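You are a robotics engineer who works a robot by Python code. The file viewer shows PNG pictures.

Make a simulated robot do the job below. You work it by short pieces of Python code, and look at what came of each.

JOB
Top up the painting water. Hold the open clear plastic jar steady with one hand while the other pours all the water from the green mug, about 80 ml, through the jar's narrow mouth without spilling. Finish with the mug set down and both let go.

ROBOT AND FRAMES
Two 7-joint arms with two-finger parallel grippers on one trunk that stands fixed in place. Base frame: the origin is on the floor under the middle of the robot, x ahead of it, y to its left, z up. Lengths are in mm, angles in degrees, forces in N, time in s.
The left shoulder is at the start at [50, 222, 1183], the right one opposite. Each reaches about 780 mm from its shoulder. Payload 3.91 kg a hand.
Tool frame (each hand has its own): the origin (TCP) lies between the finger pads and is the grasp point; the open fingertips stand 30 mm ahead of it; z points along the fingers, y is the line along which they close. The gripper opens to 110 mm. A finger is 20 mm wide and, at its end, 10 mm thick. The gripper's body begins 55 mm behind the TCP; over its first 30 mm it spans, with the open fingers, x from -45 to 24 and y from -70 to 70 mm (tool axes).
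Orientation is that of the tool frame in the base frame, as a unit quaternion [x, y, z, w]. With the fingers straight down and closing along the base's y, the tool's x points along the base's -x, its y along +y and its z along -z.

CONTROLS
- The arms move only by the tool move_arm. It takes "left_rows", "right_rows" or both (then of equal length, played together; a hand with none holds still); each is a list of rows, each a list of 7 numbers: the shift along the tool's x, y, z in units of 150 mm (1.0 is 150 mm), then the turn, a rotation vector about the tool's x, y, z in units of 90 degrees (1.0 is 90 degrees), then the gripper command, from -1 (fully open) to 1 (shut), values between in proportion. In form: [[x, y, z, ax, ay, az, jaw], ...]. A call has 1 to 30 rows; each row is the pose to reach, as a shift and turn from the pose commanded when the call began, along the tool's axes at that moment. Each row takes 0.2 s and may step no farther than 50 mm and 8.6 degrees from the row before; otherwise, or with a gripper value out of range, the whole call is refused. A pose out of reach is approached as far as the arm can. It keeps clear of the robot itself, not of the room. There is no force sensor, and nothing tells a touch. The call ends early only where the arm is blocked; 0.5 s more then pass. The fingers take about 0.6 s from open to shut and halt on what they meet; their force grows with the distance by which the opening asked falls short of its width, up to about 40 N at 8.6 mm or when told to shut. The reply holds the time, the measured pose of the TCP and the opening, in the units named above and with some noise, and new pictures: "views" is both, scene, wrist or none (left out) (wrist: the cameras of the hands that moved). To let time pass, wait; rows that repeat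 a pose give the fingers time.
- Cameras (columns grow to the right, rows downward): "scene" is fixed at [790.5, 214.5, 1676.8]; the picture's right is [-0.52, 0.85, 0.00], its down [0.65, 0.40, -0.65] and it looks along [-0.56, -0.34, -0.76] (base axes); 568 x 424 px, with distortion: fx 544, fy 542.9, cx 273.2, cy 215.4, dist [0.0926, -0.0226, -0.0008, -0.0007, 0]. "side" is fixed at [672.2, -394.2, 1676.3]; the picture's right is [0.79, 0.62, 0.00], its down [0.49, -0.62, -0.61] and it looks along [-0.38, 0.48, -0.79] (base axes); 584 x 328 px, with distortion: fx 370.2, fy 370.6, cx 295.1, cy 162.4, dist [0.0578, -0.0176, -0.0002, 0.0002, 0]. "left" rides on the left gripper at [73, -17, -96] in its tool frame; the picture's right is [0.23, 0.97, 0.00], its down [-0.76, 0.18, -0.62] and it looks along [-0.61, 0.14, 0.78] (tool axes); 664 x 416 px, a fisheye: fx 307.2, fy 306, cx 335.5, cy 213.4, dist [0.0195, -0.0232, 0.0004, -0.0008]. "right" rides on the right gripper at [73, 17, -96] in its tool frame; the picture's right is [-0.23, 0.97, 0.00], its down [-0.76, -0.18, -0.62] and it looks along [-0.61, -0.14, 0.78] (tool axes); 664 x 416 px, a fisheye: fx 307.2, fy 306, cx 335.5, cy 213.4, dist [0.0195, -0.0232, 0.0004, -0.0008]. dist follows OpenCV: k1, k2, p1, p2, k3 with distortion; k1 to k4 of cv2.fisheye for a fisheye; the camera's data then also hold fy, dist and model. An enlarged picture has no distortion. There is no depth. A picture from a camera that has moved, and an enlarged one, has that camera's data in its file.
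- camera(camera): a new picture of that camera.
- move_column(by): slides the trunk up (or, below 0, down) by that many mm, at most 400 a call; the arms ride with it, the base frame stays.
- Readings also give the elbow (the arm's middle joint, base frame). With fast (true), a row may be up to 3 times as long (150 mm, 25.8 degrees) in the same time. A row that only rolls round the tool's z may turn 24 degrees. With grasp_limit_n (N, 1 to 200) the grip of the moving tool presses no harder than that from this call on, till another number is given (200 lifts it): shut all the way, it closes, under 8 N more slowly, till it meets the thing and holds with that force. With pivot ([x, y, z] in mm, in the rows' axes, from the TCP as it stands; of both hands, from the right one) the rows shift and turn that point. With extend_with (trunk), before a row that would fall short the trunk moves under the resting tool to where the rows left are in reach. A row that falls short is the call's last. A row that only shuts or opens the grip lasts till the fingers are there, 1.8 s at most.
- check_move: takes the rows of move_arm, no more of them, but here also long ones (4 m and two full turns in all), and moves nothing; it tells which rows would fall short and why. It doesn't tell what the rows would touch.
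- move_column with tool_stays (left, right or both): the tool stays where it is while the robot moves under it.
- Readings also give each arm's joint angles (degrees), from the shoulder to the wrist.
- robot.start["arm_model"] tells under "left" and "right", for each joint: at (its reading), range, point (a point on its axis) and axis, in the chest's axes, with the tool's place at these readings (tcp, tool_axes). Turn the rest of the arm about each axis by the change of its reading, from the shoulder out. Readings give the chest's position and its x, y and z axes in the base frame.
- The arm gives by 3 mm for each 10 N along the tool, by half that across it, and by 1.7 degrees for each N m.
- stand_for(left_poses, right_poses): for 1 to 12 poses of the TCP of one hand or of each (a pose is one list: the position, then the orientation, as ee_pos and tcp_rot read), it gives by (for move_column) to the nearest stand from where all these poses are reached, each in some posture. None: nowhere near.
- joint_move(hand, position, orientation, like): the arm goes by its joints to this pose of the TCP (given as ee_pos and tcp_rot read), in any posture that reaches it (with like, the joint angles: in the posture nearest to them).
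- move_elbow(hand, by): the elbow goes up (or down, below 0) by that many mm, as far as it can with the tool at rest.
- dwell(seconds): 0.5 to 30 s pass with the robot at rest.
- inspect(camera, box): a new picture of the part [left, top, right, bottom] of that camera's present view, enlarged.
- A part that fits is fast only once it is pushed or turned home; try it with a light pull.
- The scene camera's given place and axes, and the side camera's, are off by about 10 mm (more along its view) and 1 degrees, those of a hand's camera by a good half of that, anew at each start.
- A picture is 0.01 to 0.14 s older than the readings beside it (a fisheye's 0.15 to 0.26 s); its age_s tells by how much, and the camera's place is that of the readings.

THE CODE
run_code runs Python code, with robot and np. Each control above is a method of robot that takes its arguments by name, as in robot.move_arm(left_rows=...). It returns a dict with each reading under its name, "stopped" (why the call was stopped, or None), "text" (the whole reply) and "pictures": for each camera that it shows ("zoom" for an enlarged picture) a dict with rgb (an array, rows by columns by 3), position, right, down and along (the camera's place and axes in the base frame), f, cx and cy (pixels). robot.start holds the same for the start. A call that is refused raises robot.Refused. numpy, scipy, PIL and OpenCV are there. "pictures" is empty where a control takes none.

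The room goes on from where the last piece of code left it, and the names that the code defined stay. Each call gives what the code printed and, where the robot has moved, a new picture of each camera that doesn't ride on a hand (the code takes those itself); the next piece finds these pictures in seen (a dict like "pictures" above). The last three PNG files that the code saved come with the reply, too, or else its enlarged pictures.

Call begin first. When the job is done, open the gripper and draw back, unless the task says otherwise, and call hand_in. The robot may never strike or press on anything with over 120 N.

Request:
begin()

```text
The code runs in /workdir/runs/start0.
time: 0.0
left_ee_pos: [258.1, 107.2, 1250.1]
left_tcp_rot: [0.0, 1.0, 0.0, 0.0]
left_grip_width: 110.1
left_joint angles: [124.4, 34.6, -70.9, 114.7, 134.4, -109.0, 93.0]
left_elbow: [256.6, 374.6, 1334.2]
right_ee_pos: [297.7, -168.3, 1288.4]
right_tcp_rot: [0.0, 1.0, 0.0, -0.001]
right_grip_width: 110.0
right_joint angles: [133.0, 42.9, -81.0, 104.8, -45.9, 115.2, -105.1]
right_elbow: [217.4, -410.7, 1344.3]
trunk travel left (down, up): [-425.0, 57.0]
chest position: [-0.9, -0.2, 1184.3]
chest axes: [[1.0, 0.0, 0.0], [0.0, 1.0, 0.0], [0.0, 0.0, 1.0]]
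at 0 s; pictures: scene, side
```

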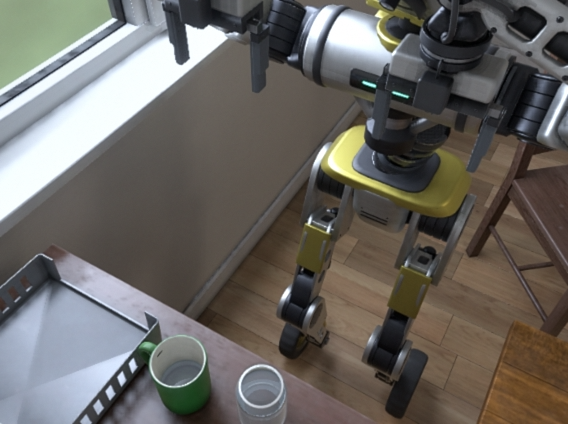

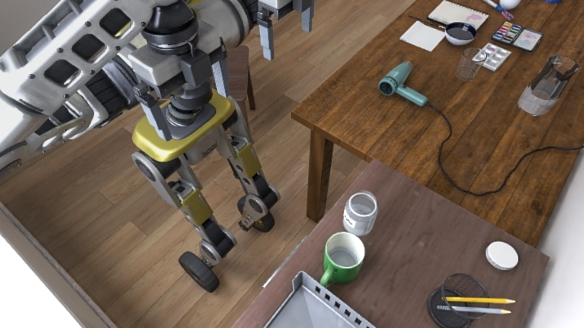

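```python
import numpy as np, cv2
from PIL import Image
print({k:(v if k not in('pictures',) else list(v.keys())) for k,v in robot.start.items() if k!='text'})
for k,p in robot.start['pictures'].items():
    print(k,{a:b for a,b in p.items() if a!='rgb'})
def save(p,n): Image.fromarray(np.asarray(p['rgb']).astype(np.uint8)).save(n)
r=robot.inspect(camera='scene',box=[120,310,310,424]); save(r['pictures']['zoom'],'a.png'); print({a:b for a,b in r['pictures']['zoom'].items() if a!='rgb'}, r['pictures']['zoom']['rgb'].shape)
r=robot.inspect(camera='side',box=[290,175,420,305]); save(r['pictures']['zoom'],'b.png'); print({a:b for a,b in r['pictures']['zoom'].items() if a!='rgb'}, r['pictures']['zoom']['rgb'].shape)
l=robot.camera(camera='left'); rr=robot.camera(camera='right')
Image.fromarray(np.vstack([l['pictures']['left']['rgb'],rr['pictures']['right']['rgb']])).save('c.png')
print({a:b for a,b in l['pictures']['left'].items() if a!='rgb'})
```

```text
{'stopped': None, 'time': 0.0, 'left_ee_pos': [258.1, 107.2, 1250.1], 'left_tcp_rot': [0.0, 1.0, 0.0, 0.0], 'left_grip_width': 110.1, 'left_joint angles': [124.4, 34.6, -70.9, 114.7, 134.4, -109.0, 93.0], 'left_elbow': [256.6, 374.6, 1334.2], 'right_ee_pos': [297.7, -168.3, 1288.4], 'right_tcp_rot': [0.0, 1.0, 0.0, -0.001], 'right_grip_width': 110.0, 'right_joint angles': [133.0, 42.9, -81.0, 104.8, -45.9, 115.2, -105.1], 'right_elbow': [217.4, -410.7, 1344.3], 'trunk travel left (down, up)': [-425.0, 57.0], 'chest position': [-0.9, -0.2, 1184.3], 'chest axes': [[1.0, 0.0, 0.0], [0.0, 1.0, 0.0], [0.0, 0.0, 1.0]], 'pictures': ['scene', 'right', 'left', 'side'], 'arm_model': {'left': {'at': [124.35, 34.55, -70.94, 114.65, 134.37, -109.01, 92.97], 'range': [[-66.0, 170.0], [-23.0, 147.0], [-147.0, 147.0], [2.0, 144.0], [-164.0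, 164.0], [-115.0, 115.0], [-172.0, 172.0]], 'point': [[50.0, 157.8, 0.0], [50.0, 222.2, 0.0], [110.7, 272.9, 41.5], [257.5, 375.5, 149.8], [267.5, 292.3, 193.0], [257.9, 107.4, 256.9], [257.9, 107.4, 201.9]], 'axis': [[0.0, -1.0, 0.0], [-0.5643, 0.0, 0.8256], [-0.6799, -0.5672, -0.4648], [0.6863, -0.269, -0.6758], [0.0489, 0.9441, -0.3261], [-0.9987, 0.0517, 0.0], [0.0, 0.0003, 1.0]], 'slides': [False, False, False, False, False, False, False], 'tcp': [257.9, 107.3, 66.9], 'tool_axes': [[-1.0, -0.0001, 0.0], [-0.0001, 1.0, -0.0003], [0.0, -0.0003, -1.0]]}, 'right': {'at': [133.02, 42.89, -81.05, 104.84, -45.9, 115.16, -105.07], 'range': [[-66.0, 170.0], [-23.0, 147.0], [-147.0, 147.0], [2.0, 144.0], [-164.0, 164.0], [-115.0, 115.0], [-172.0, 172.0]], 'point': [[50.0, -157.8, 0.0], [50.0, -222.2, 0.0], [97.8, -283.0, 44.6], [217.1, -410.3, 160.2], [251.1, -339.2, 212.0], [297.2, -168.1, 295.3], [297.2, -168.1, 240.3]], 'axis': [[0.0, -1.0, 0.0], [0.6822, 0.0, -0.7312], [0.5357, -0.6806, 0.4998], [-0.7513, -0.114, 0.65], [0.2353, 0.8739, 0.4253], [-0.9656, 0.26, 0.0001], [0.0, 0.0002, -1.0]], 'slides': [False, False, False, False, False, False, False], 'tcp': [297.2, -168.1, 105.3], 'tool_axes': [[-1.0, 0.0, 0.0], [0.0, 1.0, 0.0002], [0.0, 0.0002, -1.0]]}}}
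scene {'position': array([ 790.5,  214.5, 1676.8]), 'right': array([-0.5237,  0.8519,  0.    ]), 'down': array([ 0.6459,  0.3971, -0.652 ]), 'along': array([-0.5554, -0.3415, -0.7582]), 'f': 544.0, 'cx': 273.2, 'cy': 215.4, 'fy': 542.9, 'dist': array([ 0.0926, -0.0226, -0.0008, -0.0007,  0.    ]), 'model': 'radial', 'age_s': 0.063}
right {'position': array([ 223.7, -150.9, 1383.7]), 'right': array([ 0.2264,  0.974 , -0.001 ]), 'down': array([ 0.7621, -0.1766,  0.6229]), 'along': array([ 0.6066, -0.1418, -0.7823]), 'f': 307.2, 'cx': 335.5, 'cy': 213.4, 'fy': 306.0, 'dist': array([ 0.0195, -0.0232,  0.0004, -0.0008]), 'model': 'fisheye', 'age_s': 0.204}
left {'position': array([ 185.7,   90.8, 1346.2]), 'right': array([-0.2267,  0.9739, -0.0014]), 'down': array([0.7618, 0.1783, 0.6227]), 'along': array([ 0.6068,  0.1401, -0.7824]), 'f': 307.2, 'cx': 335.5, 'cy': 213.4, 'fy': 306.0, 'dist': array([ 0.0195, -0.0232,  0.0004, -0.0008]), 'model': 'fisheye', 'age_s': 0.224}
side {'position': array([ 672.2, -394.2, 1676.3]), 'right': array([0.786 , 0.6182, 0.    ]), 'down': array([ 0.4905, -0.6237, -0.6086]), 'along': array([-0.3762,  0.4784, -0.7935]), 'f': 370.2, 'cx': 295.1, 'cy': 162.4, 'fy': 370.6, 'dist': array([ 0.0578, -0.0176, -0.0002,  0.0002,  0.    ]), 'model': 'radial', 'age_s': 0.081}
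{'position': array([ 790.5,  214.5, 1676.8]), 'right': array([-0.5237,  0.8519,  0.    ]), 'down': array([ 0.6459,  0.3971, -0.652 ]), 'along': array([-0.5554, -0.3415, -0.7582]), 'f': 1640.5, 'cx': 457.3, 'cy': -227.8, 'age_s': 0.063} (421, 568, 3)
{'position': array([ 672.2, -394.2, 1676.3]), 'right': array([0.786 , 0.6182, 0.    ]), 'down': array([ 0.4905, -0.6237, -0.6086]), 'along': array([-0.3762,  0.4784, -0.7935]), 'f': 940.3, 'cx': 140.8, 'cy': -31.9, 'age_s': 0.081} (327, 584, 3)
{'position': array([ 185.7,   90.8, 1346.2]), 'right': array([-0.2267,  0.9739, -0.0014]), 'down': array([0.7618, 0.1783, 0.6227]), 'along': array([ 0.6068,  0.1401, -0.7824]), 'f': 307.2, 'cx': 335.5, 'cy': 213.4, 'fy': 306.0, 'dist': array([ 0.0195, -0.0232,  0.0004, -0.0008]), 'model': 'fisheye', 'age_s': 0.224}
at 0 s; pictures: a.png, b.png, c.png
```

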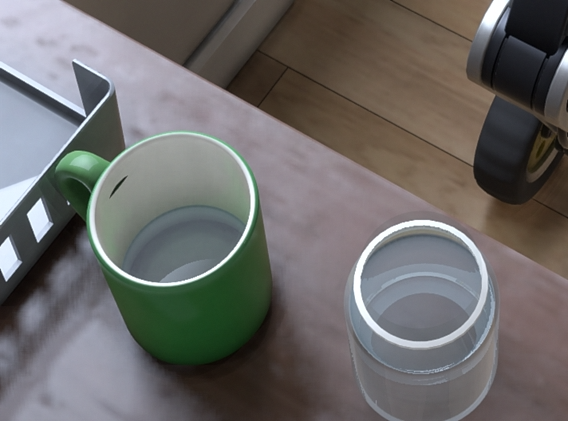

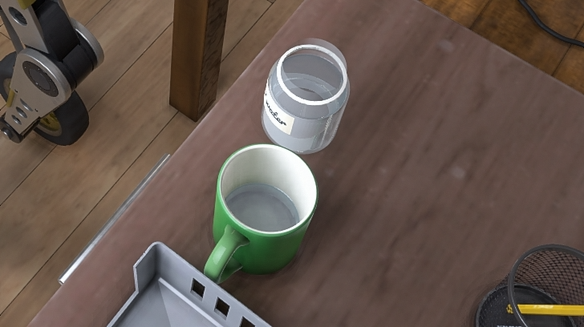

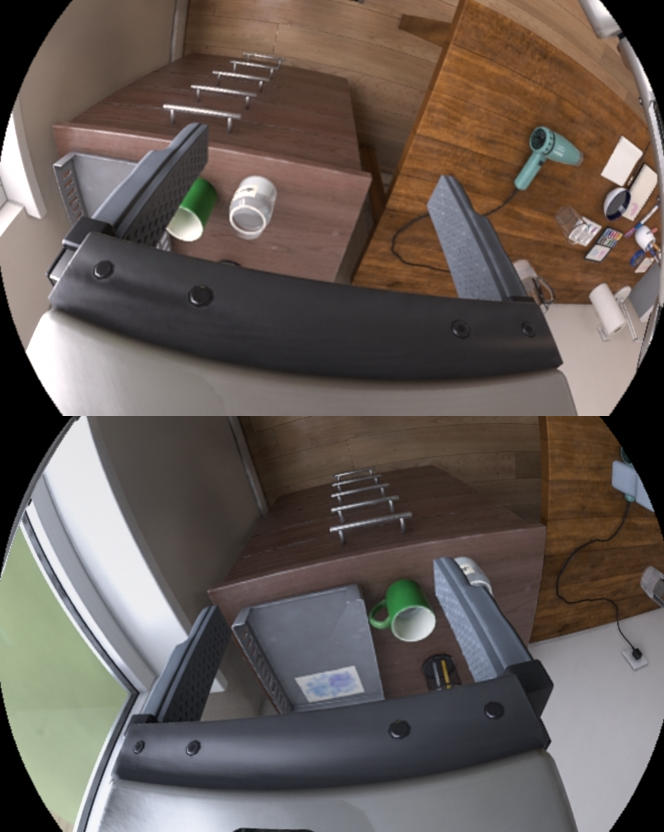

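```python
from scipy.spatial.transform import Rotation as Rot
from scipy.optimize import least_squares
def ray(p,u,v):
    f=p['f']; fy=p.get('fy',f); K=np.array([[f,0,p['cx']],[0,fy,p['cy']],[0,0,1.]])
    pt=np.array([[[u,v]]],float)
    if p.get('model')=='fisheye':
        x,y=cv2.fisheye.undistortPoints(pt,K,np.array(p['dist'],float))[0,0]
    elif 'dist' in p:
        x,y=cv2.undistortPoints(pt,K,np.array(p['dist'],float))[0,0]
    else: x,y=(u-p['cx'])/f,(v-p['cy'])/fy
    d=x*np.array(p['right'])+y*np.array(p['down'])+np.array(p['along'])
    return np.array(p['position'],float),d/np.linalg.norm(d)
def proj(p,P):
    P=np.atleast_2d(P).astype(float)-p['position']
    c=np.stack([P@p['right'],P@p['down'],P@p['along']],1)
    f=p['f']; fy=p.get('fy',f); K=np.array([[f,0,p['cx']],[0,fy,p['cy']],[0,0,1.]])
    if p.get('model')=='fisheye':
        r=np.hypot(c[:,0],c[:,1]); th=np.arctan2(r,c[:,2]); k=p['dist']
        td=th*(1+k[0]*th**2+k[1]*th**4+k[2]*th**6+k[3]*th**8)
        s=td/np.maximum(r,1e-9)
        return np.stack([f*c[:,0]*s+p['cx'],fy*c[:,1]*s+p['cy']],1)
    if 'dist' in p:
        return cv2.projectPoints(c,np.zeros(3),np.zeros(3),K,np.array(p['dist'],float))[0][:,0]
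    return np.stack([f*c[:,0]/c[:,2]+p['cx'],fy*c[:,1]/c[:,2]+p['cy']],1)
def tri(rays):
    A=np.zeros((3,3));b=np.zeros(3)
    for o,d in rays:
        M=np.eye(3)-np.outer(d,d);A+=M;b+=M@o
    P=np.linalg.solve(A,b)
    return P.round(1),[round(float(np.linalg.norm(np.cross(P-o,d))),1) for o,d in rays]
def onz(p,u,v,z):
    o,d=ray(p,u,v); return o+d*(z-o[2])/d[2]
za=robot.inspect(camera='scene',box=[120,310,310,424])['pictures']['zoom']
zb=robot.inspect(camera='side',box=[290,175,420,305])['pictures']['zoom']
pl=l['pictures']['left'];pr=rr['pictures']['right']
print('mug',tri([ray(za,173,209),ray(zb,268,190)]),tri([ray(za,173,209),ray(zb,268,190),ray(pr,413,623-416)]))
print('jar',tri([ray(za,422,285),ray(zb,312,74)]),tri([ray(za,422,285),ray(zb,312,74),ray(pl,251,220)]))
print('tray corner',tri([ray(za,74,61),ray(zb,158,242),ray(pr,358,586-416)]))
S=robot.start['pictures']
print('table corner right',tri([ray(S['scene'],52,246),ray(pr,208,592-416),ray(pl,54,126)]))
print('table corner left',tri([ray(S['side'],374,159),ray(pr,545,527-416),ray(pl,371,176)]))
z1=robot.inspect(camera='right',box=[340,110,520,280])['pictures']['zoom'];save(z1,'a.png')
z2=robot.inspect(camera='left',box=[150,150,310,270])['pictures']['zoom'];save(z2,'b.png')
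```

```text
mug (array([560.2, -79.3, 961.7]), [5.5, 5.5]) (array([562. , -83.9, 965.4]), [6.8, 7.5, 8.1])
jar (array([529. ,  38.6, 956.9]), [5.2, 5.2]) (array([529.8,  33.4, 961.8]), [8.0, 5.7, 7.8])
tray corner (array([ 506.2, -173.3,  931.7]), [18.0, 14.6, 13.6])
table corner right (array([ 465.2, -482.3,  859.6]), [13.7, 5.5, 13.8])
table corner left (array([455.5, 220.2, 878.6]), [7.1, 3.9, 5.2])
at 0 s; pictures: a.png, b.png
```

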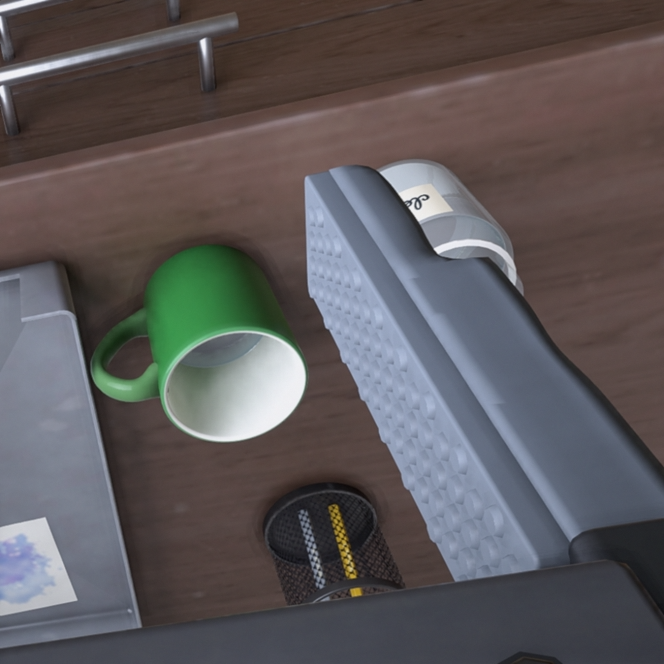

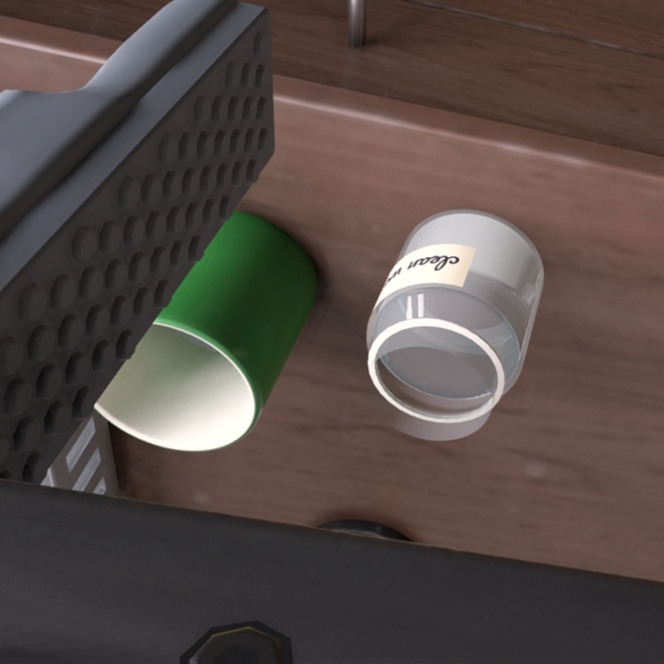

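```python
from scipy.spatial.transform import Slerp
AM=robot.start['arm_model']
ST={'r':robot.start}
def upd(r):
    if 'left_ee_pos' in r: ST['r']=r
    return r
def pose(h):
    r=ST['r']; return np.array(r[h+'_ee_pos'],float),Rot.from_quat(r[h+'_tcp_rot']).as_matrix()
def fk(h,q,chest=None,full=False):
    m=AM[h]; R=np.eye(3); t=np.zeros(3); pts=[]
    for i in range(7):
        a=np.array(m['axis'][i],float);a/=np.linalg.norm(a);p=np.array(m['point'][i],float)
        pts.append(R@p+t)
        Ri=Rot.from_rotvec(a*np.radians(q[i]-m['at'][i])).as_matrix()
        t=t+R@(p-Ri@p); R=R@Ri
    c=np.array(ST['r']['chest position'] if chest is None else chest,float)
    P=R@np.array(m['tcp'])+t+c; RR=R@np.array(m['tool_axes']).T
    return (P,RR,np.array(pts)+c) if full else (P,RR)
def ik(h,P,R,q0,chest=None,w=0.02):
    lo,hi=np.array(AM[h]['range']).T
    q0=np.clip(q0,lo+1,hi-1)
    def f(q):
        p,r=fk(h,q,chest)
        return np.r_[p-P,np.degrees(Rot.from_matrix(r@R.T).as_rotvec())*3,w*(q-q0)]
    s=least_squares(f,q0,bounds=(lo,hi))
    return s.x,np.linalg.norm(s.fun[:6])
def ori(theta,pitch,up=True):
    th,p=np.radians([theta,pitch]); z=np.array([np.cos(th)*np.cos(p),np.sin(th)*np.cos(p),-np.sin(p)])
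    y=np.array([-np.sin(th),np.cos(th),0.]); 
    if up: y=-y
    return np.stack([np.cross(y,z),y,z],1)
print(fk('left',robot.start['left_joint angles']))
rng=np.random.default_rng(0)
def sols(h,P,R,chest=None,n=12):
    lo,hi=np.array(AM[h]['range']).T; out=[]
    for i in range(n):
        q,e=ik(h,P,R,rng.uniform(lo,hi),chest,w=0.001)
        if e<1: out.append(q)
    return out
np.set_printoptions(suppress=True,precision=1,linewidth=160)
for up in (True,False):
    print('up',up)
    for q in sols('right',np.array([550,-78,910.]),ori(-20,30,up)): print('R',q,fk('right',q,full=True)[2][3])
    for q in sols('left',np.array([530,35,905.]),ori(-70,25,up)): print('L',q,fk('left',q,full=True)[2][3])
print('handle',[onz(z1,u,v,z) for u,v,z in [(93,362,920),(130,397,945),(235,384,962)]])
print('handle',[onz(zb,u,v,z) for u,v,z in [(213,272,935),(235,235,945),(268,190,962)]])
print('handle',[onz(za,u,v,z) for u,v,z in [(63,168,935),(100,168,945),(173,209,962)]])
```

```text
(array([ 256.726184  ,  107.26819388, 1251.41402366]), array([[-9.99999471e-01, -2.58548099e-04,  1.00025641e-03],
       [-2.59364875e-04,  9.99999683e-01, -8.16510246e-04],
       [-1.00007490e-03, -8.16769245e-04, -9.99999211e-01]]))
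up True
R [ 104.2   -6.2 -147.    91.1 -133.2   68.8  143.8] [ 338.9 -179.5 1240.1]
R [  75.2   15.7 -106.    91.1 -164.    88.8  111.5] [ 329.7 -284.6 1104.6]
R [  13.2  -23.   -16.1   91.2  -53.9  -60.5 -141.4] [ 129.9 -101.1  924.1]
R [  71.1   16.7 -100.7   91.1   12.   -89.8  -72.6] [ 322.9 -289.  1086.4]
L [  29.    16.5  -25.8   82.3 -102.7   59.4  -56.6] [204.4 298.5 941.4]
L [ 25.1 -13.1  10.8  82.3  46.1 -86.6 108.2] [190.4 158.4 929.4]
L [ 64.1  37.3 -89.   82.3 -43.7  22.2 -73.4] [ 273.2  386.5 1076. ]
L [ 64.4  37.3 -89.4  82.3 -43.1  22.1 -73.8] [ 273.6  386.5 1076.9]
L [ 66.9  37.2 -93.2  82.3 -36.9  20.8 -78. ] [ 277.6  386.3 1085.4]
L [ 64.9  37.3 -90.2  82.3 -41.8  21.8 -74.6] [ 274.5  386.5 1078.7]
up False
R [ 13.2 -23.  -16.1  91.1 -53.9 -60.5  38.6] [ 129.9 -101.1  924.1]
R [ 13.2 -23.  -16.1  91.1 -53.9 -60.5  38.6] [ 129.9 -101.1  924.1]
R [ 31.9   6.1 -49.7  91.1 -27.4 -84.1  66.7] [ 217.2 -238.9  938.5]
R [ 61.   17.4 -87.9  91.1   2.4 -91.1  97.5] [ 303.  -292.4 1044.3]
R [  78.8   14.6 -110.6   91.1   19.4  -87.7  115.1] [ 334.8 -279.3 1120.4]
L [  87.3   31.1 -126.3   82.3   35.4   20.5   47.6] [ 311.5  361.9 1160.3]
L [  82.2   33.8 -117.5   82.3 -164.   -18.2 -118.1] [ 302.7  372.8 1140.2]
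L [ 54.1  36.  -73.4  82.3 116.6 -29.  -61.9] [ 256.5  381.6 1041.2]
L [  82.2   33.8 -117.5   82.3 -164.   -18.2 -118.1] [ 302.7  372.8 1140.2]
L [  77.6   35.4 -110.1   82.3   -1.6   17.7   75.5] [ 295.2  379.3 1123.4]
L [ 56.2  36.5 -76.8  82.3 120.2 -27.4 -63.7] [ 260.2  383.4 1048.7]
L [  91.1   28.4 -133.1   82.3   48.4   23.5   38.9] [ 318.1  350.6 1175.8]
L [  82.2   33.8 -117.5   82.3 -164.   -18.2 -118.1] [ 302.7  372.8 1140.2]
handle [array([ 566.9, -164.8,  920. ]), array([ 578.4, -146.9,  945. ]), array([568.7, -88.7, 962. ])]
handle [array([ 554.4, -151.4,  935. ]), array([ 552.4, -119.2,  945. ]), array([554.7, -78. , 962. ])]
handle [array([ 568.7, -150.5,  935. ]), array([ 562.3, -130.2,  945. ]), array([566. , -79.6, 962. ])]
at 0 s; pictures: none, as the robot has not moved
```

```python
CMD={h:pose(h) for h in('left','right')}
JAW={'left':-1.,'right':-1.}
def rows_for(h,poses,jaws=None):
    P0,R0=CMD[h]; rows=[]
    for i,(P,R) in enumerate(poses):
        d=R0.T@(P-P0)/150; a=np.degrees(Rot.from_matrix(R0.T@R).as_rotvec())/90
        rows.append([float(x) for x in np.r_[d,a,JAW[h] if jaws is None else jaws[i]]])
    return rows
def play(h,poses,jaws=None,**kw):
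    for i in range(0,len(poses),30):
        ch=poses[i:i+30]; jj=None if jaws is None else jaws[i:i+30]
        r=upd(robot.move_arm(**{h+'_rows':rows_for(h,ch,jj)},**kw))
        CMD[h]=(np.array(ch[-1][0],float),ch[-1][1])
        if jj is not None: JAW[h]=jj[-1]
        p,R=pose(h); e=p-CMD[h][0]; ea=np.degrees(Rot.from_matrix(R@CMD[h][1].T).as_rotvec())
        if r['stopped'] or np.linalg.norm(e)>6 or np.linalg.norm(ea)>3:
            print('STOP/ERR',r['stopped'],e,ea); print(r['text']); raise RuntimeError('move fell short')
    return r
def path(A,B,v=25,w=5,nmin=2):
    P0,R0=A;P,R=B; P=np.array(P,float)
    rv=Rot.from_matrix(R@R0.T).as_rotvec()
    n=max(nmin,int(np.ceil(1.5*max(np.linalg.norm(P-P0)/v,np.degrees(np.linalg.norm(rv))/w))))
    out=[]
    for i in range(1,n+1):
        s=i/n; s=s*s*(3-2*s)
        out.append((P0+s*(P-P0),Rot.from_rotvec(rv*s).as_matrix()@R0))
    return out
def go(h,P,R=None,v=40,w=7.5,**kw):
    if R is None: R=CMD[h][1]
    r=play(h,path(CMD[h],(P,R),v,w),**kw); rep(h); return r
def rep(h):
    r=ST['r'];p,R=pose(h)
    print(h,'t',r['time'],'p',p,'err',p-CMD[h][0],np.degrees(Rot.from_matrix(R@CMD[h][1].T).as_rotvec()),'q',np.array(r[h+'_joint angles']),'elb',r[h+'_elbow'],'w',r[h+'_grip_width'],'chest',r['chest position'][2])
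def Rz(a): return Rot.from_euler('z',a,degrees=True).as_matrix()
def Ry(a): return Rot.from_euler('y',a,degrees=True).as_matrix()
def Rx(a): return Rot.from_euler('x',a,degrees=True).as_matrix()
D=np.diag([-1.,1,-1])
PICS=[]
def shot(h):
    r=upd(robot.camera(camera=h)); p=dict(r['pictures'][h]); p['cam']=h
    if h in('left','right'): p['tcp']=pose(h)
    PICS.append(p); return p
shot('left');shot('right')
go('right',[400,-130,1180],D); robot.dwell(seconds=0.5); p1=shot('right')
go('right',[470,-70,1100],D); robot.dwell(seconds=0.5); p2=shot('right')
Image.fromarray(np.vstack([p1['rgb'],p2['rgb']])).save('a.png')
print(robot.camera(camera='right')['text'])
```

```text
right t 1.8 p [ 399.7 -129.2 1179.5] err [-0.3  0.8 -0.5] [0.  0.2 0. ] q [ 123.7   35.4  -97.2   99.8  -60.9   97.7 -115.3] elb [262.9, -378.3, 1321.1] w 110.0 chest 1184.4
right t 3.7 p [ 470.3  -71.2 1097.9] err [ 0.3 -1.2 -2.1] [0.  0.2 0. ] q [ 112.7   21.5 -102.4   85.   -68.7   88.4 -119. ] elb [312.8, -314.8, 1290.3] w 110.0 chest 1184.7
taken
at 4 s; pictures: scene, side, a.png
```

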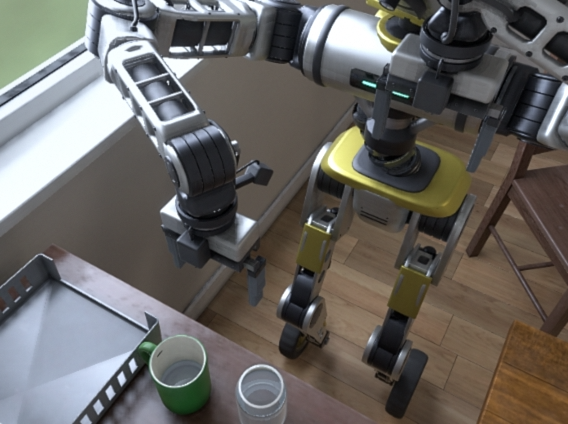

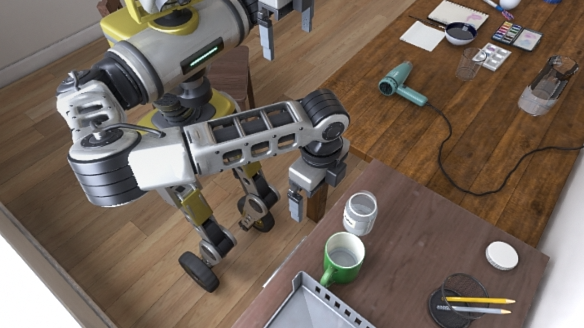

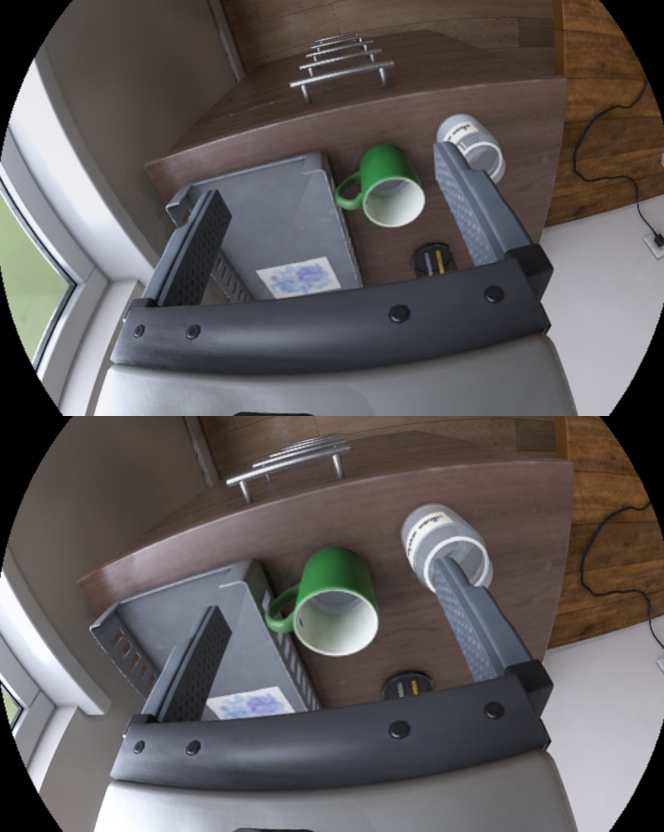

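```python
zs=robot.inspect(camera='scene',box=[140,130,300,320])['pictures']['zoom'];save(zs,'b.png')
zs=robot.inspect(camera='side',box=[260,85,380,235])['pictures']['zoom'];save(zs,'c.png')
ims=[]
for P,R in [([510,-40,1090],Rz(35)@D),([560,-70,1100],Ry(15)@D),([480,-90,1090],Rz(20)@Rx(25)@D),([440,-30,1050],Ry(-30)@D)]:
    go('right',P,R); robot.dwell(seconds=0.5); ims.append(shot('right')['rgb'])
Image.fromarray(np.vstack([np.hstack(ims[:2]),np.hstack(ims[2:])])).save('a.png')
```

```text
right t 5.9 p [ 510.3  -39.1 1090.4] err [0.3 0.9 0.4] [-0.3 -0.1  0. ] q [ 107.2   12.3  -98.8   69.1  -72.8   91.5 -159.2] elb [333.9, -266.6, 1269.4] w 110.0 chest 1184.7
right t 8.5 p [ 559.2  -71.3 1099.8] err [-0.8 -1.3 -0.2] [ 0.1 -0.1 -0. ] q [ 100.8  -12.5  -98.7    4.9  -73.   113.5 -160.9] elb [334.5, -137.9, 1233.0] w 110.0 chest 1180.8
right t 10.8 p [ 480.2  -89.4 1090.8] err [0.2 0.6 0.8] [-0.1 -0.2  0. ] q [  99.7   33.2  -90.1   82.3  -61.1   83.8 -150.6] elb [306.1, -369.7, 1229.0] w 110.0 chest 1184.9
right t 13.8 p [ 439.7  -29.1 1050. ] err [-0.3  0.9  0. ] [-0.  -0.4 -0. ] q [ 112.3   20.3 -106.7  113.9 -105.2   75.5  -83.3] elb [317.9, -311.4, 1282.6] w 110.0 chest 1183.5
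at 14 s; pictures: scene, side, b.png, c.png, a.png
```

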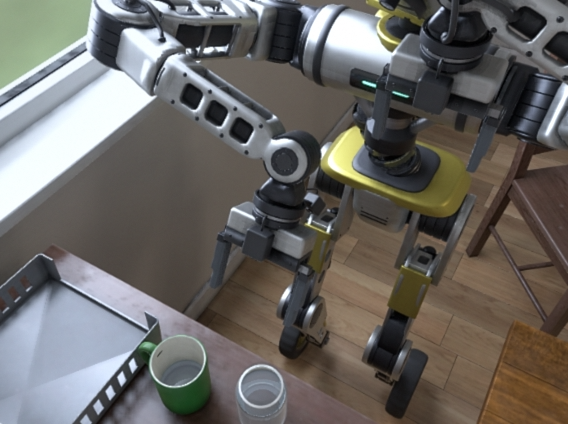

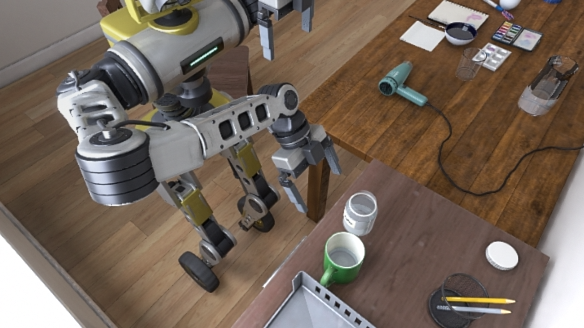

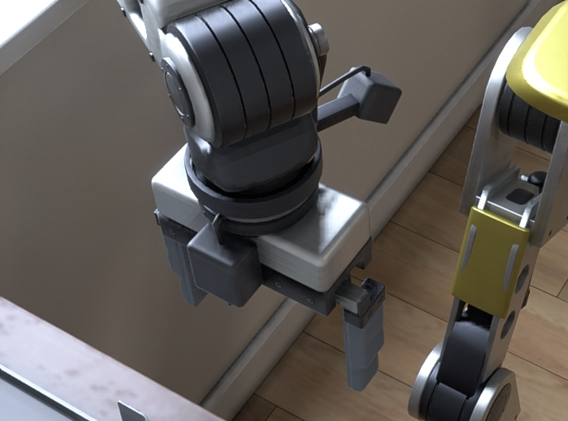

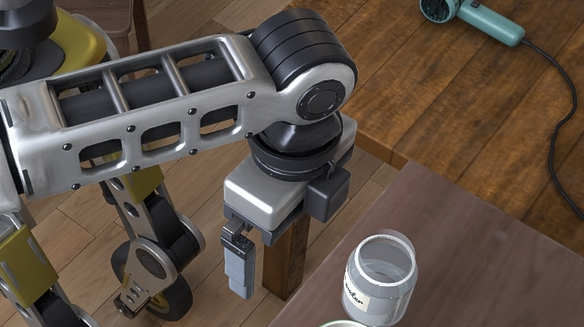

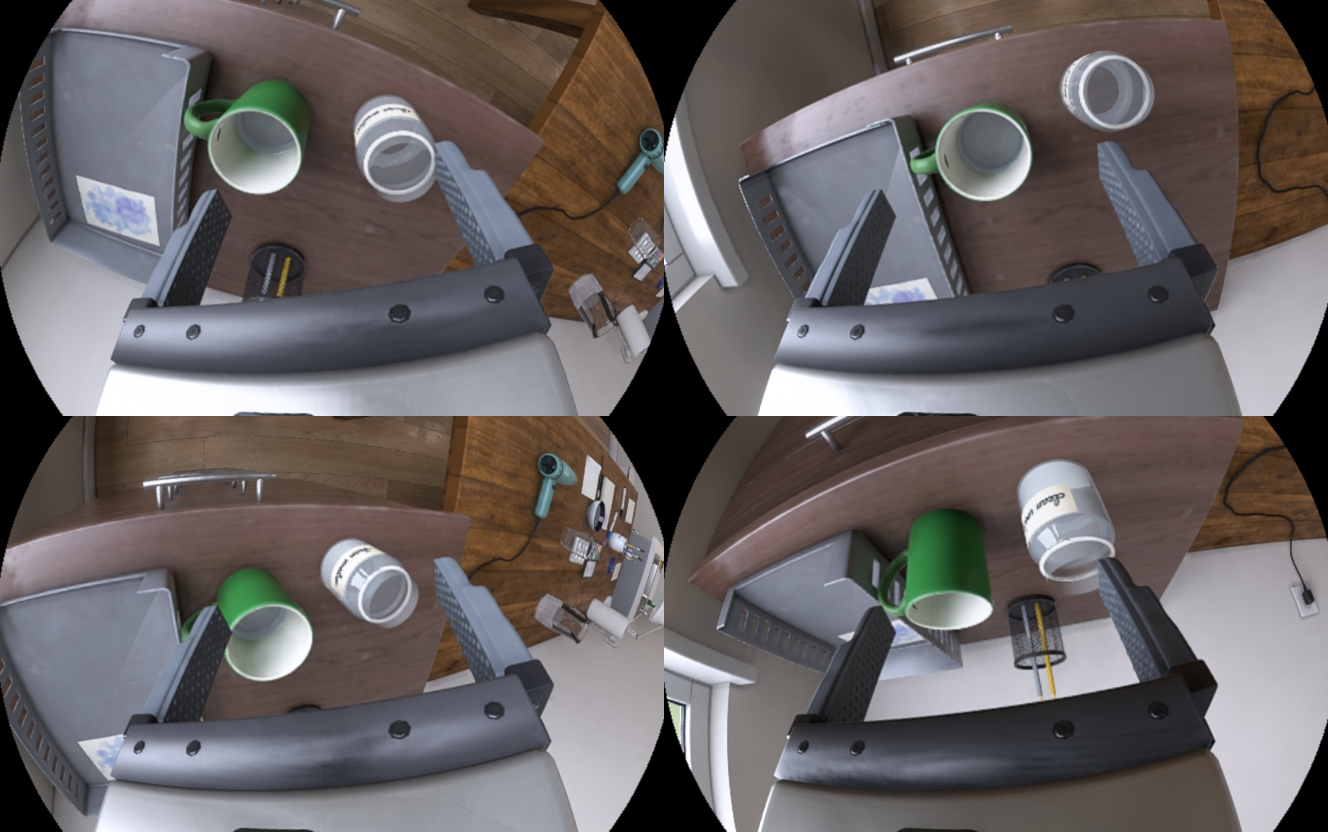

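```python
def zoom(cam,box):
    r=upd(robot.inspect(camera=cam,box=box)); p=dict(r['pictures']['zoom']); p['cam']=cam
    if cam in('left','right'): p['tcp']=pose(cam)
    return p
zj1=zoom('right',[320,30,490,200]);save(zj1,'a.png')
zm1=zoom('right',[190,70,350,230]);save(zm1,'b.png')
zj2=zoom('side',[330,182,392,244]);save(zj2,'c.png')
print({a:b for a,b in zj1.items() if a!='rgb'})
print({a:b for a,b in PICS[-1].items() if a!='rgb'})
```

```text
{'position': array([ 328.1,  -12.5, 1095.9]), 'right': array([0.2, 1. , 0.1]), 'down': array([ 0.3, -0.2,  0.9]), 'along': array([ 0.9, -0.1, -0.4]), 'f': 930.0, 'cx': 62.8, 'cy': 704.6, 'age_s': 0.207, 'cam': 'right', 'tcp': (array([ 439.7,  -29.1, 1050. ]), array([[-0.9,  0. ,  0.5],
       [ 0. ,  1. ,  0. ],
       [-0.5,  0. , -0.9]]))}
{'position': array([ 328.1,  -12.5, 1095.9]), 'right': array([0.2, 1. , 0.1]), 'down': array([ 0.3, -0.2,  0.9]), 'along': array([ 0.9, -0.1, -0.4]), 'f': 307.2, 'cx': 335.5, 'cy': 213.4, 'fy': 306.0, 'dist': array([ 0., -0.,  0., -0.]), 'model': 'fisheye', 'age_s': 0.207, 'cam': 'right', 'tcp': (array([ 439.7,  -29.1, 1050. ]), array([[-0.9,  0. ,  0.5],
       [ 0. ,  1. ,  0. ],
       [-0.5,  0. , -0.9]]))}
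at 14 s; pictures: a.png, b.png, c.png
```

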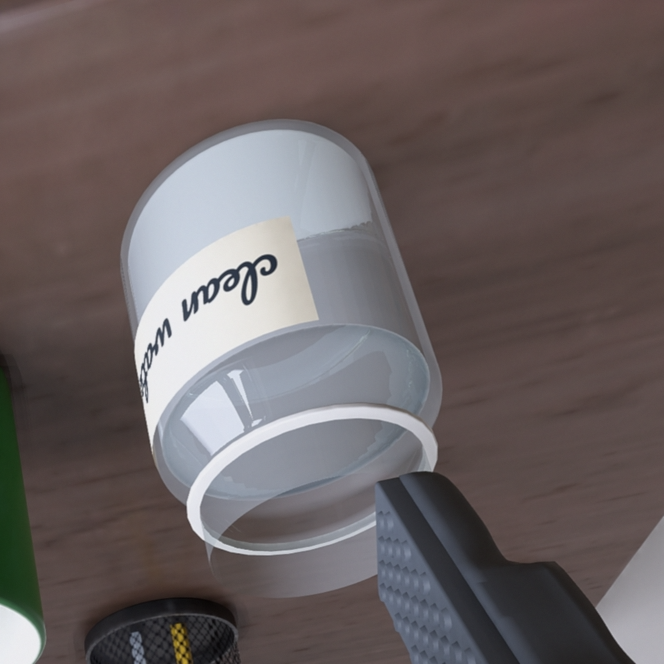

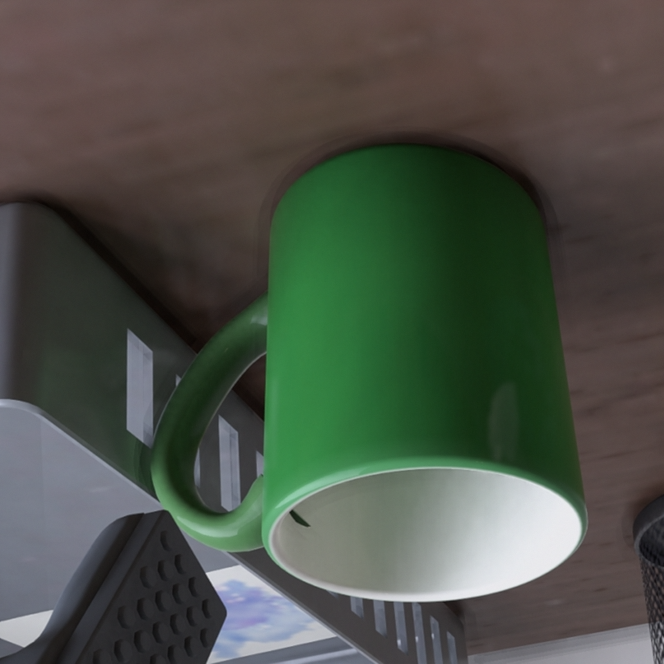

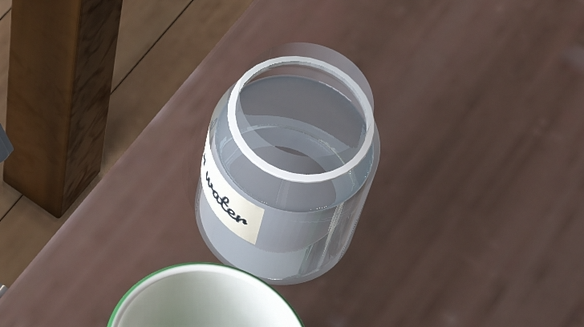

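```python
np.set_printoptions(suppress=True,precision=2,linewidth=160)
sift=cv2.SIFT_create(nfeatures=4000,contrastThreshold=0.01)
def camR(p): 
    M=np.stack([p['right'],p['down'],p['along']],1); U,_,Vt=np.linalg.svd(M); return U@Vt
def locrays(p,uv):
    uv=np.asarray(uv,float).reshape(-1,2)
    f=p['f']; fy=p.get('fy',f); x=(uv[:,0]-p['cx'])/f; y=(uv[:,1]-p['cy'])/fy
    if p.get('model')=='fisheye':
        td=np.hypot(x,y); th=td.copy(); k=p['dist']
        for _ in range(20): th=td/(1+k[0]*th**2+k[1]*th**4+k[2]*th**6+k[3]*th**8)
        s=np.sin(th)/np.maximum(td,1e-9); return np.stack([x*s,y*s,np.cos(th)],1)
    if 'dist' in p:
        K=np.array([[f,0,p['cx']],[0,fy,p['cy']],[0,0,1.]])
        xy=cv2.undistortPoints(uv[:,None],K,np.array(p['dist'],float))[:,0]; x,y=xy.T
    d=np.stack([x,y,np.ones_like(x)],1); return d/np.linalg.norm(d,axis=1)[:,None]
ERR={k:np.zeros(6) for k in('left','right','scene','side')}
def corr(p,e=None):
    if e is None: e=ERR[p['cam']]
    R=camR(p); q=dict(p); q['position']=np.array(p['position'])+R@e[:3]
    R=R@Rot.from_rotvec(np.radians(e[3:])).as_matrix(); q['right'],q['down'],q['along']=R.T; return q
def gmask(h):
    m=np.zeros((416,664),np.uint8); cv2.circle(m,(335,213),325,255,-1)
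    if h=='right':
        cv2.fillPoly(m,[np.array([[60,416],[100,340],[125,295],[170,225],[205,180],[240,210],[210,298],[350,285],[468,258],[428,180],[428,133],[465,138],[560,255],[560,330],[600,416]])],0)
    else:
        cv2.fillPoly(m,[np.array([[0,416],[20,310],[60,225],[140,150],[195,115],[215,125],[215,170],[175,245],[330,270],[460,292],[420,205],[440,165],[520,255],[570,340],[600,416]])],0)
    return m
def feats(p):
    if 'kp' not in p:
        g=cv2.cvtColor(p['rgb'],cv2.COLOR_RGB2GRAY); g=cv2.resize(g,None,fx=2,fy=2,interpolation=cv2.INTER_CUBIC)
        m=cv2.resize(gmask(p['cam']),None,fx=2,fy=2) if p['cam'] in('left','right') else None
        kp,de=sift.detectAndCompute(g,m); p['kp']=(np.array([k.pt for k in kp])-0.25+0.5)/2-0.5; p['de']=de
    return p['kp'],p['de']
def epi(pa,la,pb,lb):
    da=la@camR(pa).T; db=lb@camR(pb).T; b=pb['position']-pa['position']; b=b/np.linalg.norm(b)
    n1=np.cross(b,da); n2=np.cross(b,db)
    return np.degrees(np.sum(n1*db,1)/np.sqrt(np.sum(n1**2,1)+np.sum(n2**2,1)))
def matches(L,thr=1.5):
    M=[];bf=cv2.BFMatcher()
    for i in range(len(L)):
        for j in range(i+1,len(L)):
            if np.linalg.norm(L[i]['position']-L[j]['position'])<20: continue
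            ka,da=feats(L[i]);kb,db=feats(L[j])
            mm=[m for m,n in bf.knnMatch(da,db,k=2) if m.distance<0.72*n.distance]
            if len(mm)<5: continue
            la=locrays(L[i],ka[[m.queryIdx for m in mm]]);lb=locrays(L[j],kb[[m.trainIdx for m in mm]])
            ok=np.abs(epi(corr(L[i]),la,corr(L[j]),lb))<thr
            if ok.sum()>=5: M.append((i,j,la[ok],lb[ok]))
    return M
LR=[p for p in PICS if p['cam']=='right']
M=matches(LR); print([(i,j,len(a)) for i,j,a,b in M])
def f(e):
    C=[corr(p,e) for p in LR]
    return np.r_[np.concatenate([epi(C[i],a,C[j],b) for i,j,a,b in M])/0.1,e[:3]/4,e[3:]/0.5]
s=least_squares(f,np.zeros(6),loss='cauchy'); print(s.x,np.median(np.abs(f(np.zeros(6)))),np.median(np.abs(s.fun)))
print(np.sqrt(np.diag(np.linalg.inv(s.jac.T@s.jac))))
```

```text
[(0, 1, 269), (0, 2, 143), (0, 3, 134), (0, 4, 59), (0, 5, 155), (0, 6, 84), (1, 2, 248), (1, 3, 160), (1, 4, 123), (1, 5, 135), (1, 6, 106), (2, 3, 151), (2, 4, 217), (2, 5, 72), (2, 6, 123), (3, 4, 81), (3, 5, 314), (3, 6, 17), (4, 5, 32), (4, 6, 37), (5, 6, 17)]
[ 5.59 -8.57 -4.7  -0.14 -0.2   0.49] 1.0021352467699636 0.46334782066602503
[0.43 0.41 0.36 0.03 0.03 0.02]
at 14 s; pictures: none, as the robot has not moved
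```

```python
eR=s.x.copy()
def draw(p,pts,col,im=None,line=False,sc=1):
    if im is None: im=cv2.resize(p['rgb'],None,fx=sc,fy=sc,interpolation=cv2.INTER_CUBIC).copy()
    uv=(proj(p,pts)+0.5)*sc-0.5
    if line: cv2.polylines(im,[np.round(uv*16).astype(np.int32)],False,col,1,cv2.LINE_AA,4)
    else:
        for u in uv: cv2.circle(im,tuple(np.round(u*16).astype(int)),32,col,-1,cv2.LINE_AA,4)
    return im
zf1=zoom('right',[405,120,505,220]); zf2=zoom('right',[160,170,260,270])
ims=[]
for z,sg in((zf1,1),(zf2,-1)):
    P,R=z['tcp']; pts=np.array([[10,55*sg,-30],[10,55*sg,30],[-10,55*sg,30],[-10,55*sg,-30]])@R.T+P
    im=draw(z,pts,(255,0,0),line=True); im=draw(corr(z,eR),pts,(0,255,0),im,line=True); ims.append(im)
Image.fromarray(np.hstack(ims)).save('a.png')
for p in LR:
    P,R=p['tcp']; print(R.T@(p['position']-P), np.degrees(Rot.from_matrix(R.T@camR(p)).as_rotvec()))
```

```text
[ 74.19  17.4  -95.15] [-27.45 -34.62  98.68]
[ 74.99  18.7  -96.5 ] [-27.57 -34.7   98.75]
[ 73.68  17.7  -95.21] [-27.6  -34.65  98.71]
[ 73.25  18.54 -96.08] [-27.45 -34.59  98.86]
[ 73.68  17.21 -95.4 ] [-27.56 -34.46  98.76]
[ 73.06  17.43 -94.74] [-27.3  -34.53  98.92]
[ 73.06  16.6  -96.04] [-27.31 -34.33  98.83]
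at 14 s; pictures: a.png
```

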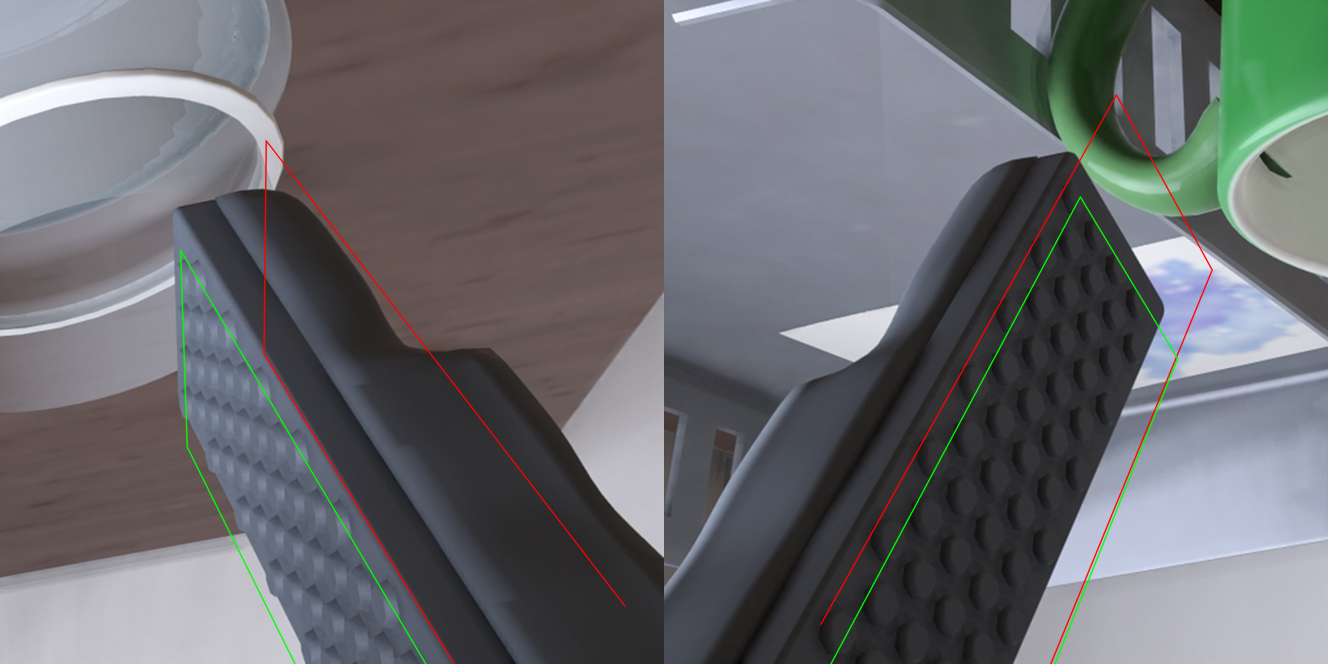

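```python
def calib(L,M,fing):
    n=len(L)
    def f(x):
        e=x[:6]; d=x[6:].reshape(n,6)
        C=[corr(p,e+d[i]) for i,p in enumerate(L)]
        r=[np.concatenate([epi(C[i],a,C[j],b) for i,j,a,b in M])/0.07]
        r[0]=np.sign(r[0])*np.sqrt(np.log1p(r[0]**2))
        for z,uv,pt in fing:
            P,R=z['tcp']; o,dd=ray(corr(z,e),*uv); r.append(np.cross(R@np.array(pt)+P-o,dd)/0.6)
        r+= [e[:3]/5,e[3:]/0.6,(d[:,:3]/0.5).ravel(),(d[:,3:]/0.12).ravel()]
        return np.concatenate(r)
    s=least_squares(f,np.zeros(6+6*n)); 
    print(s.x[:6],np.sqrt(np.diag(np.linalg.inv(s.jac.T@s.jac)))[:6]); print(s.x[6:].reshape(n,6))
    for z,uv,pt in fing:
        P,R=z['tcp']; o,dd=ray(corr(z,s.x[:6]),*uv); print('fing',np.cross(R@np.array(pt)+P-o,dd))
    return s.x[:6],s.x[6:].reshape(n,6)
fingR=[(zf1,(175,207),(10,55,30)),(zf1,(180,412),(-10,55,30)),(zf2,(411,151),(10,-55,30)),(zf2,(502,312),(-10,-55,30))]
eR,dR=calib(LR,M,fingR); ERR['right']=eR
CR=[corr(p,eR+dR[i]) for i,p in enumerate(LR)]
def circ(c,r,n=72):
    a=np.linspace(0,2*np.pi,n+1); return np.stack([c[0]+r*np.cos(a),c[1]+r*np.sin(a),np.full(n+1,c[2])],1)
print('mug',tri([ray(CR[1],394,201),ray(CR[2],336,622-416),ray(CR[3],257,150),ray(CR[4],984-664,153),ray(CR[6],948-664,610-416)]))
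print('jar',tri([ray(CR[3],397,162),ray(CR[4],1112-664,92),ray(CR[5],383,595-416),ray(CR[6],1077-664,558-416)]))
```

```text
[ 6.37 -4.84 -6.57 -0.2  -0.2   0.26] [0.42 0.41 0.63 0.11 0.1  0.11]
[[ 0.53 -0.18 -0.05  0.04  0.04  0.09]
 [-0.45  0.62  0.75  0.01  0.01 -0.02]
 [ 0.48  0.1  -0.7   0.03 -0.04  0.01]
 [-0.39 -0.55 -0.08 -0.04 -0.08  0.03]
 [ 0.77 -0.08 -0.23 -0.06 -0.05  0.05]
 [-0.57  0.07 -0.34  0.03  0.13 -0.08]
 [-0.1  -0.29 -0.07  0.04 -0.02 -0.02]]
fing [0.43 0.11 0.75]
fing [ 0.36 -0.48  0.55]
fing [-0.08  0.21 -0.36]
fing [-0.1   0.49 -0.81]
mug (array([555.1, -84. , 973. ]), [0.5, 0.7, 1.7, 0.7, 1.1])
jar (array([527.7,  30. , 963.7]), [0.6, 0.8, 0.8, 1.4])
at 14 s; pictures: none, as the robot has not moved
```

```python
def fitcirc(obs,x0):
    def f(x):
        r=[]
        for p,uvs in obs:
            uv=proj(p,circ(x[:3],x[3],720))
            sc=np.linalg.norm(x[:3]-p['position'])/p['f']
            for u in uvs: r.append(np.min(np.linalg.norm(uv-u,axis=1))*sc)
        return np.array(r)
    s=least_squares(f,np.array(x0,float),diff_step=1e-4); return s.x,np.abs(s.fun).max()
czj1=corr(zj1,eR+dR[6]); czm1=corr(zm1,eR+dR[6])
z1['cam']='right'; cz1=corr(z1,eR+dR[0])
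im1=czm1['rgb'].copy(); im2=czj1['rgb'].copy()
TZ=877
for c,r in [((555,-84,972),41),((555,-84,TZ),40)]: draw(czm1,circ(c,r),(255,0,0),im1,True)
for c,r in [((527.7,30,963.7),30.5),((527.7,30,TZ),35),((527.7,30,977),27.5),((527.7,30,945),36)]: draw(czj1,circ(c,r),(255,0,0),im2,True)
Image.fromarray(np.hstack([im1,im2])).save('a.png')
ims=[]
for k in (3,4):
    im=cv2.resize(CR[k]['rgb'],None,fx=3,fy=3,interpolation=cv2.INTER_CUBIC)
    for c,r in [((555,-84,972),41),((555,-84,TZ),40),((527.7,30,963.7),30.5),((527.7,30,TZ),35),((527.7,30,977),27.5)]: draw(CR[k],circ(c,r),(255,0,0),im,True,3)
    ims.append(im[120:660,500:1550])
Image.fromarray(np.vstack(ims)).save('b.png')
print('table corner L',tri([ray(CR[0],545,527-416),ray(CR[1],566,81),ray(CR[2],573,462-416),ray(CR[3],543,143),ray(CR[5],469,518-416)]))
print('table corner R',tri([ray(CR[0],208,592-416),ray(CR[1],144,165),ray(CR[2],78,580-416),ray(CR[4],741-664,146),ray(CR[6],690-664,579-416)]))
print('paper',tri([ray(CR[0],354,666-416),ray(CR[1],326,257),ray(CR[2],279,686-416),ray(CR[3],155,197),ray(CR[4],925-664,279)]))
```

```text
table corner L (array([457.3, 227.5, 878.7]), [1.5, 1.8, 2.4, 1.1, 1.1])
table corner R (array([ 458. , -471.4,  871.1]), [2.1, 2.6, 2.7, 0.5, 2.1])
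paper (array([ 725.3, -218.8,  883.1]), [0.7, 0.4, 2.1, 1.6, 2.7])
at 14 s; pictures: a.png, b.png
```

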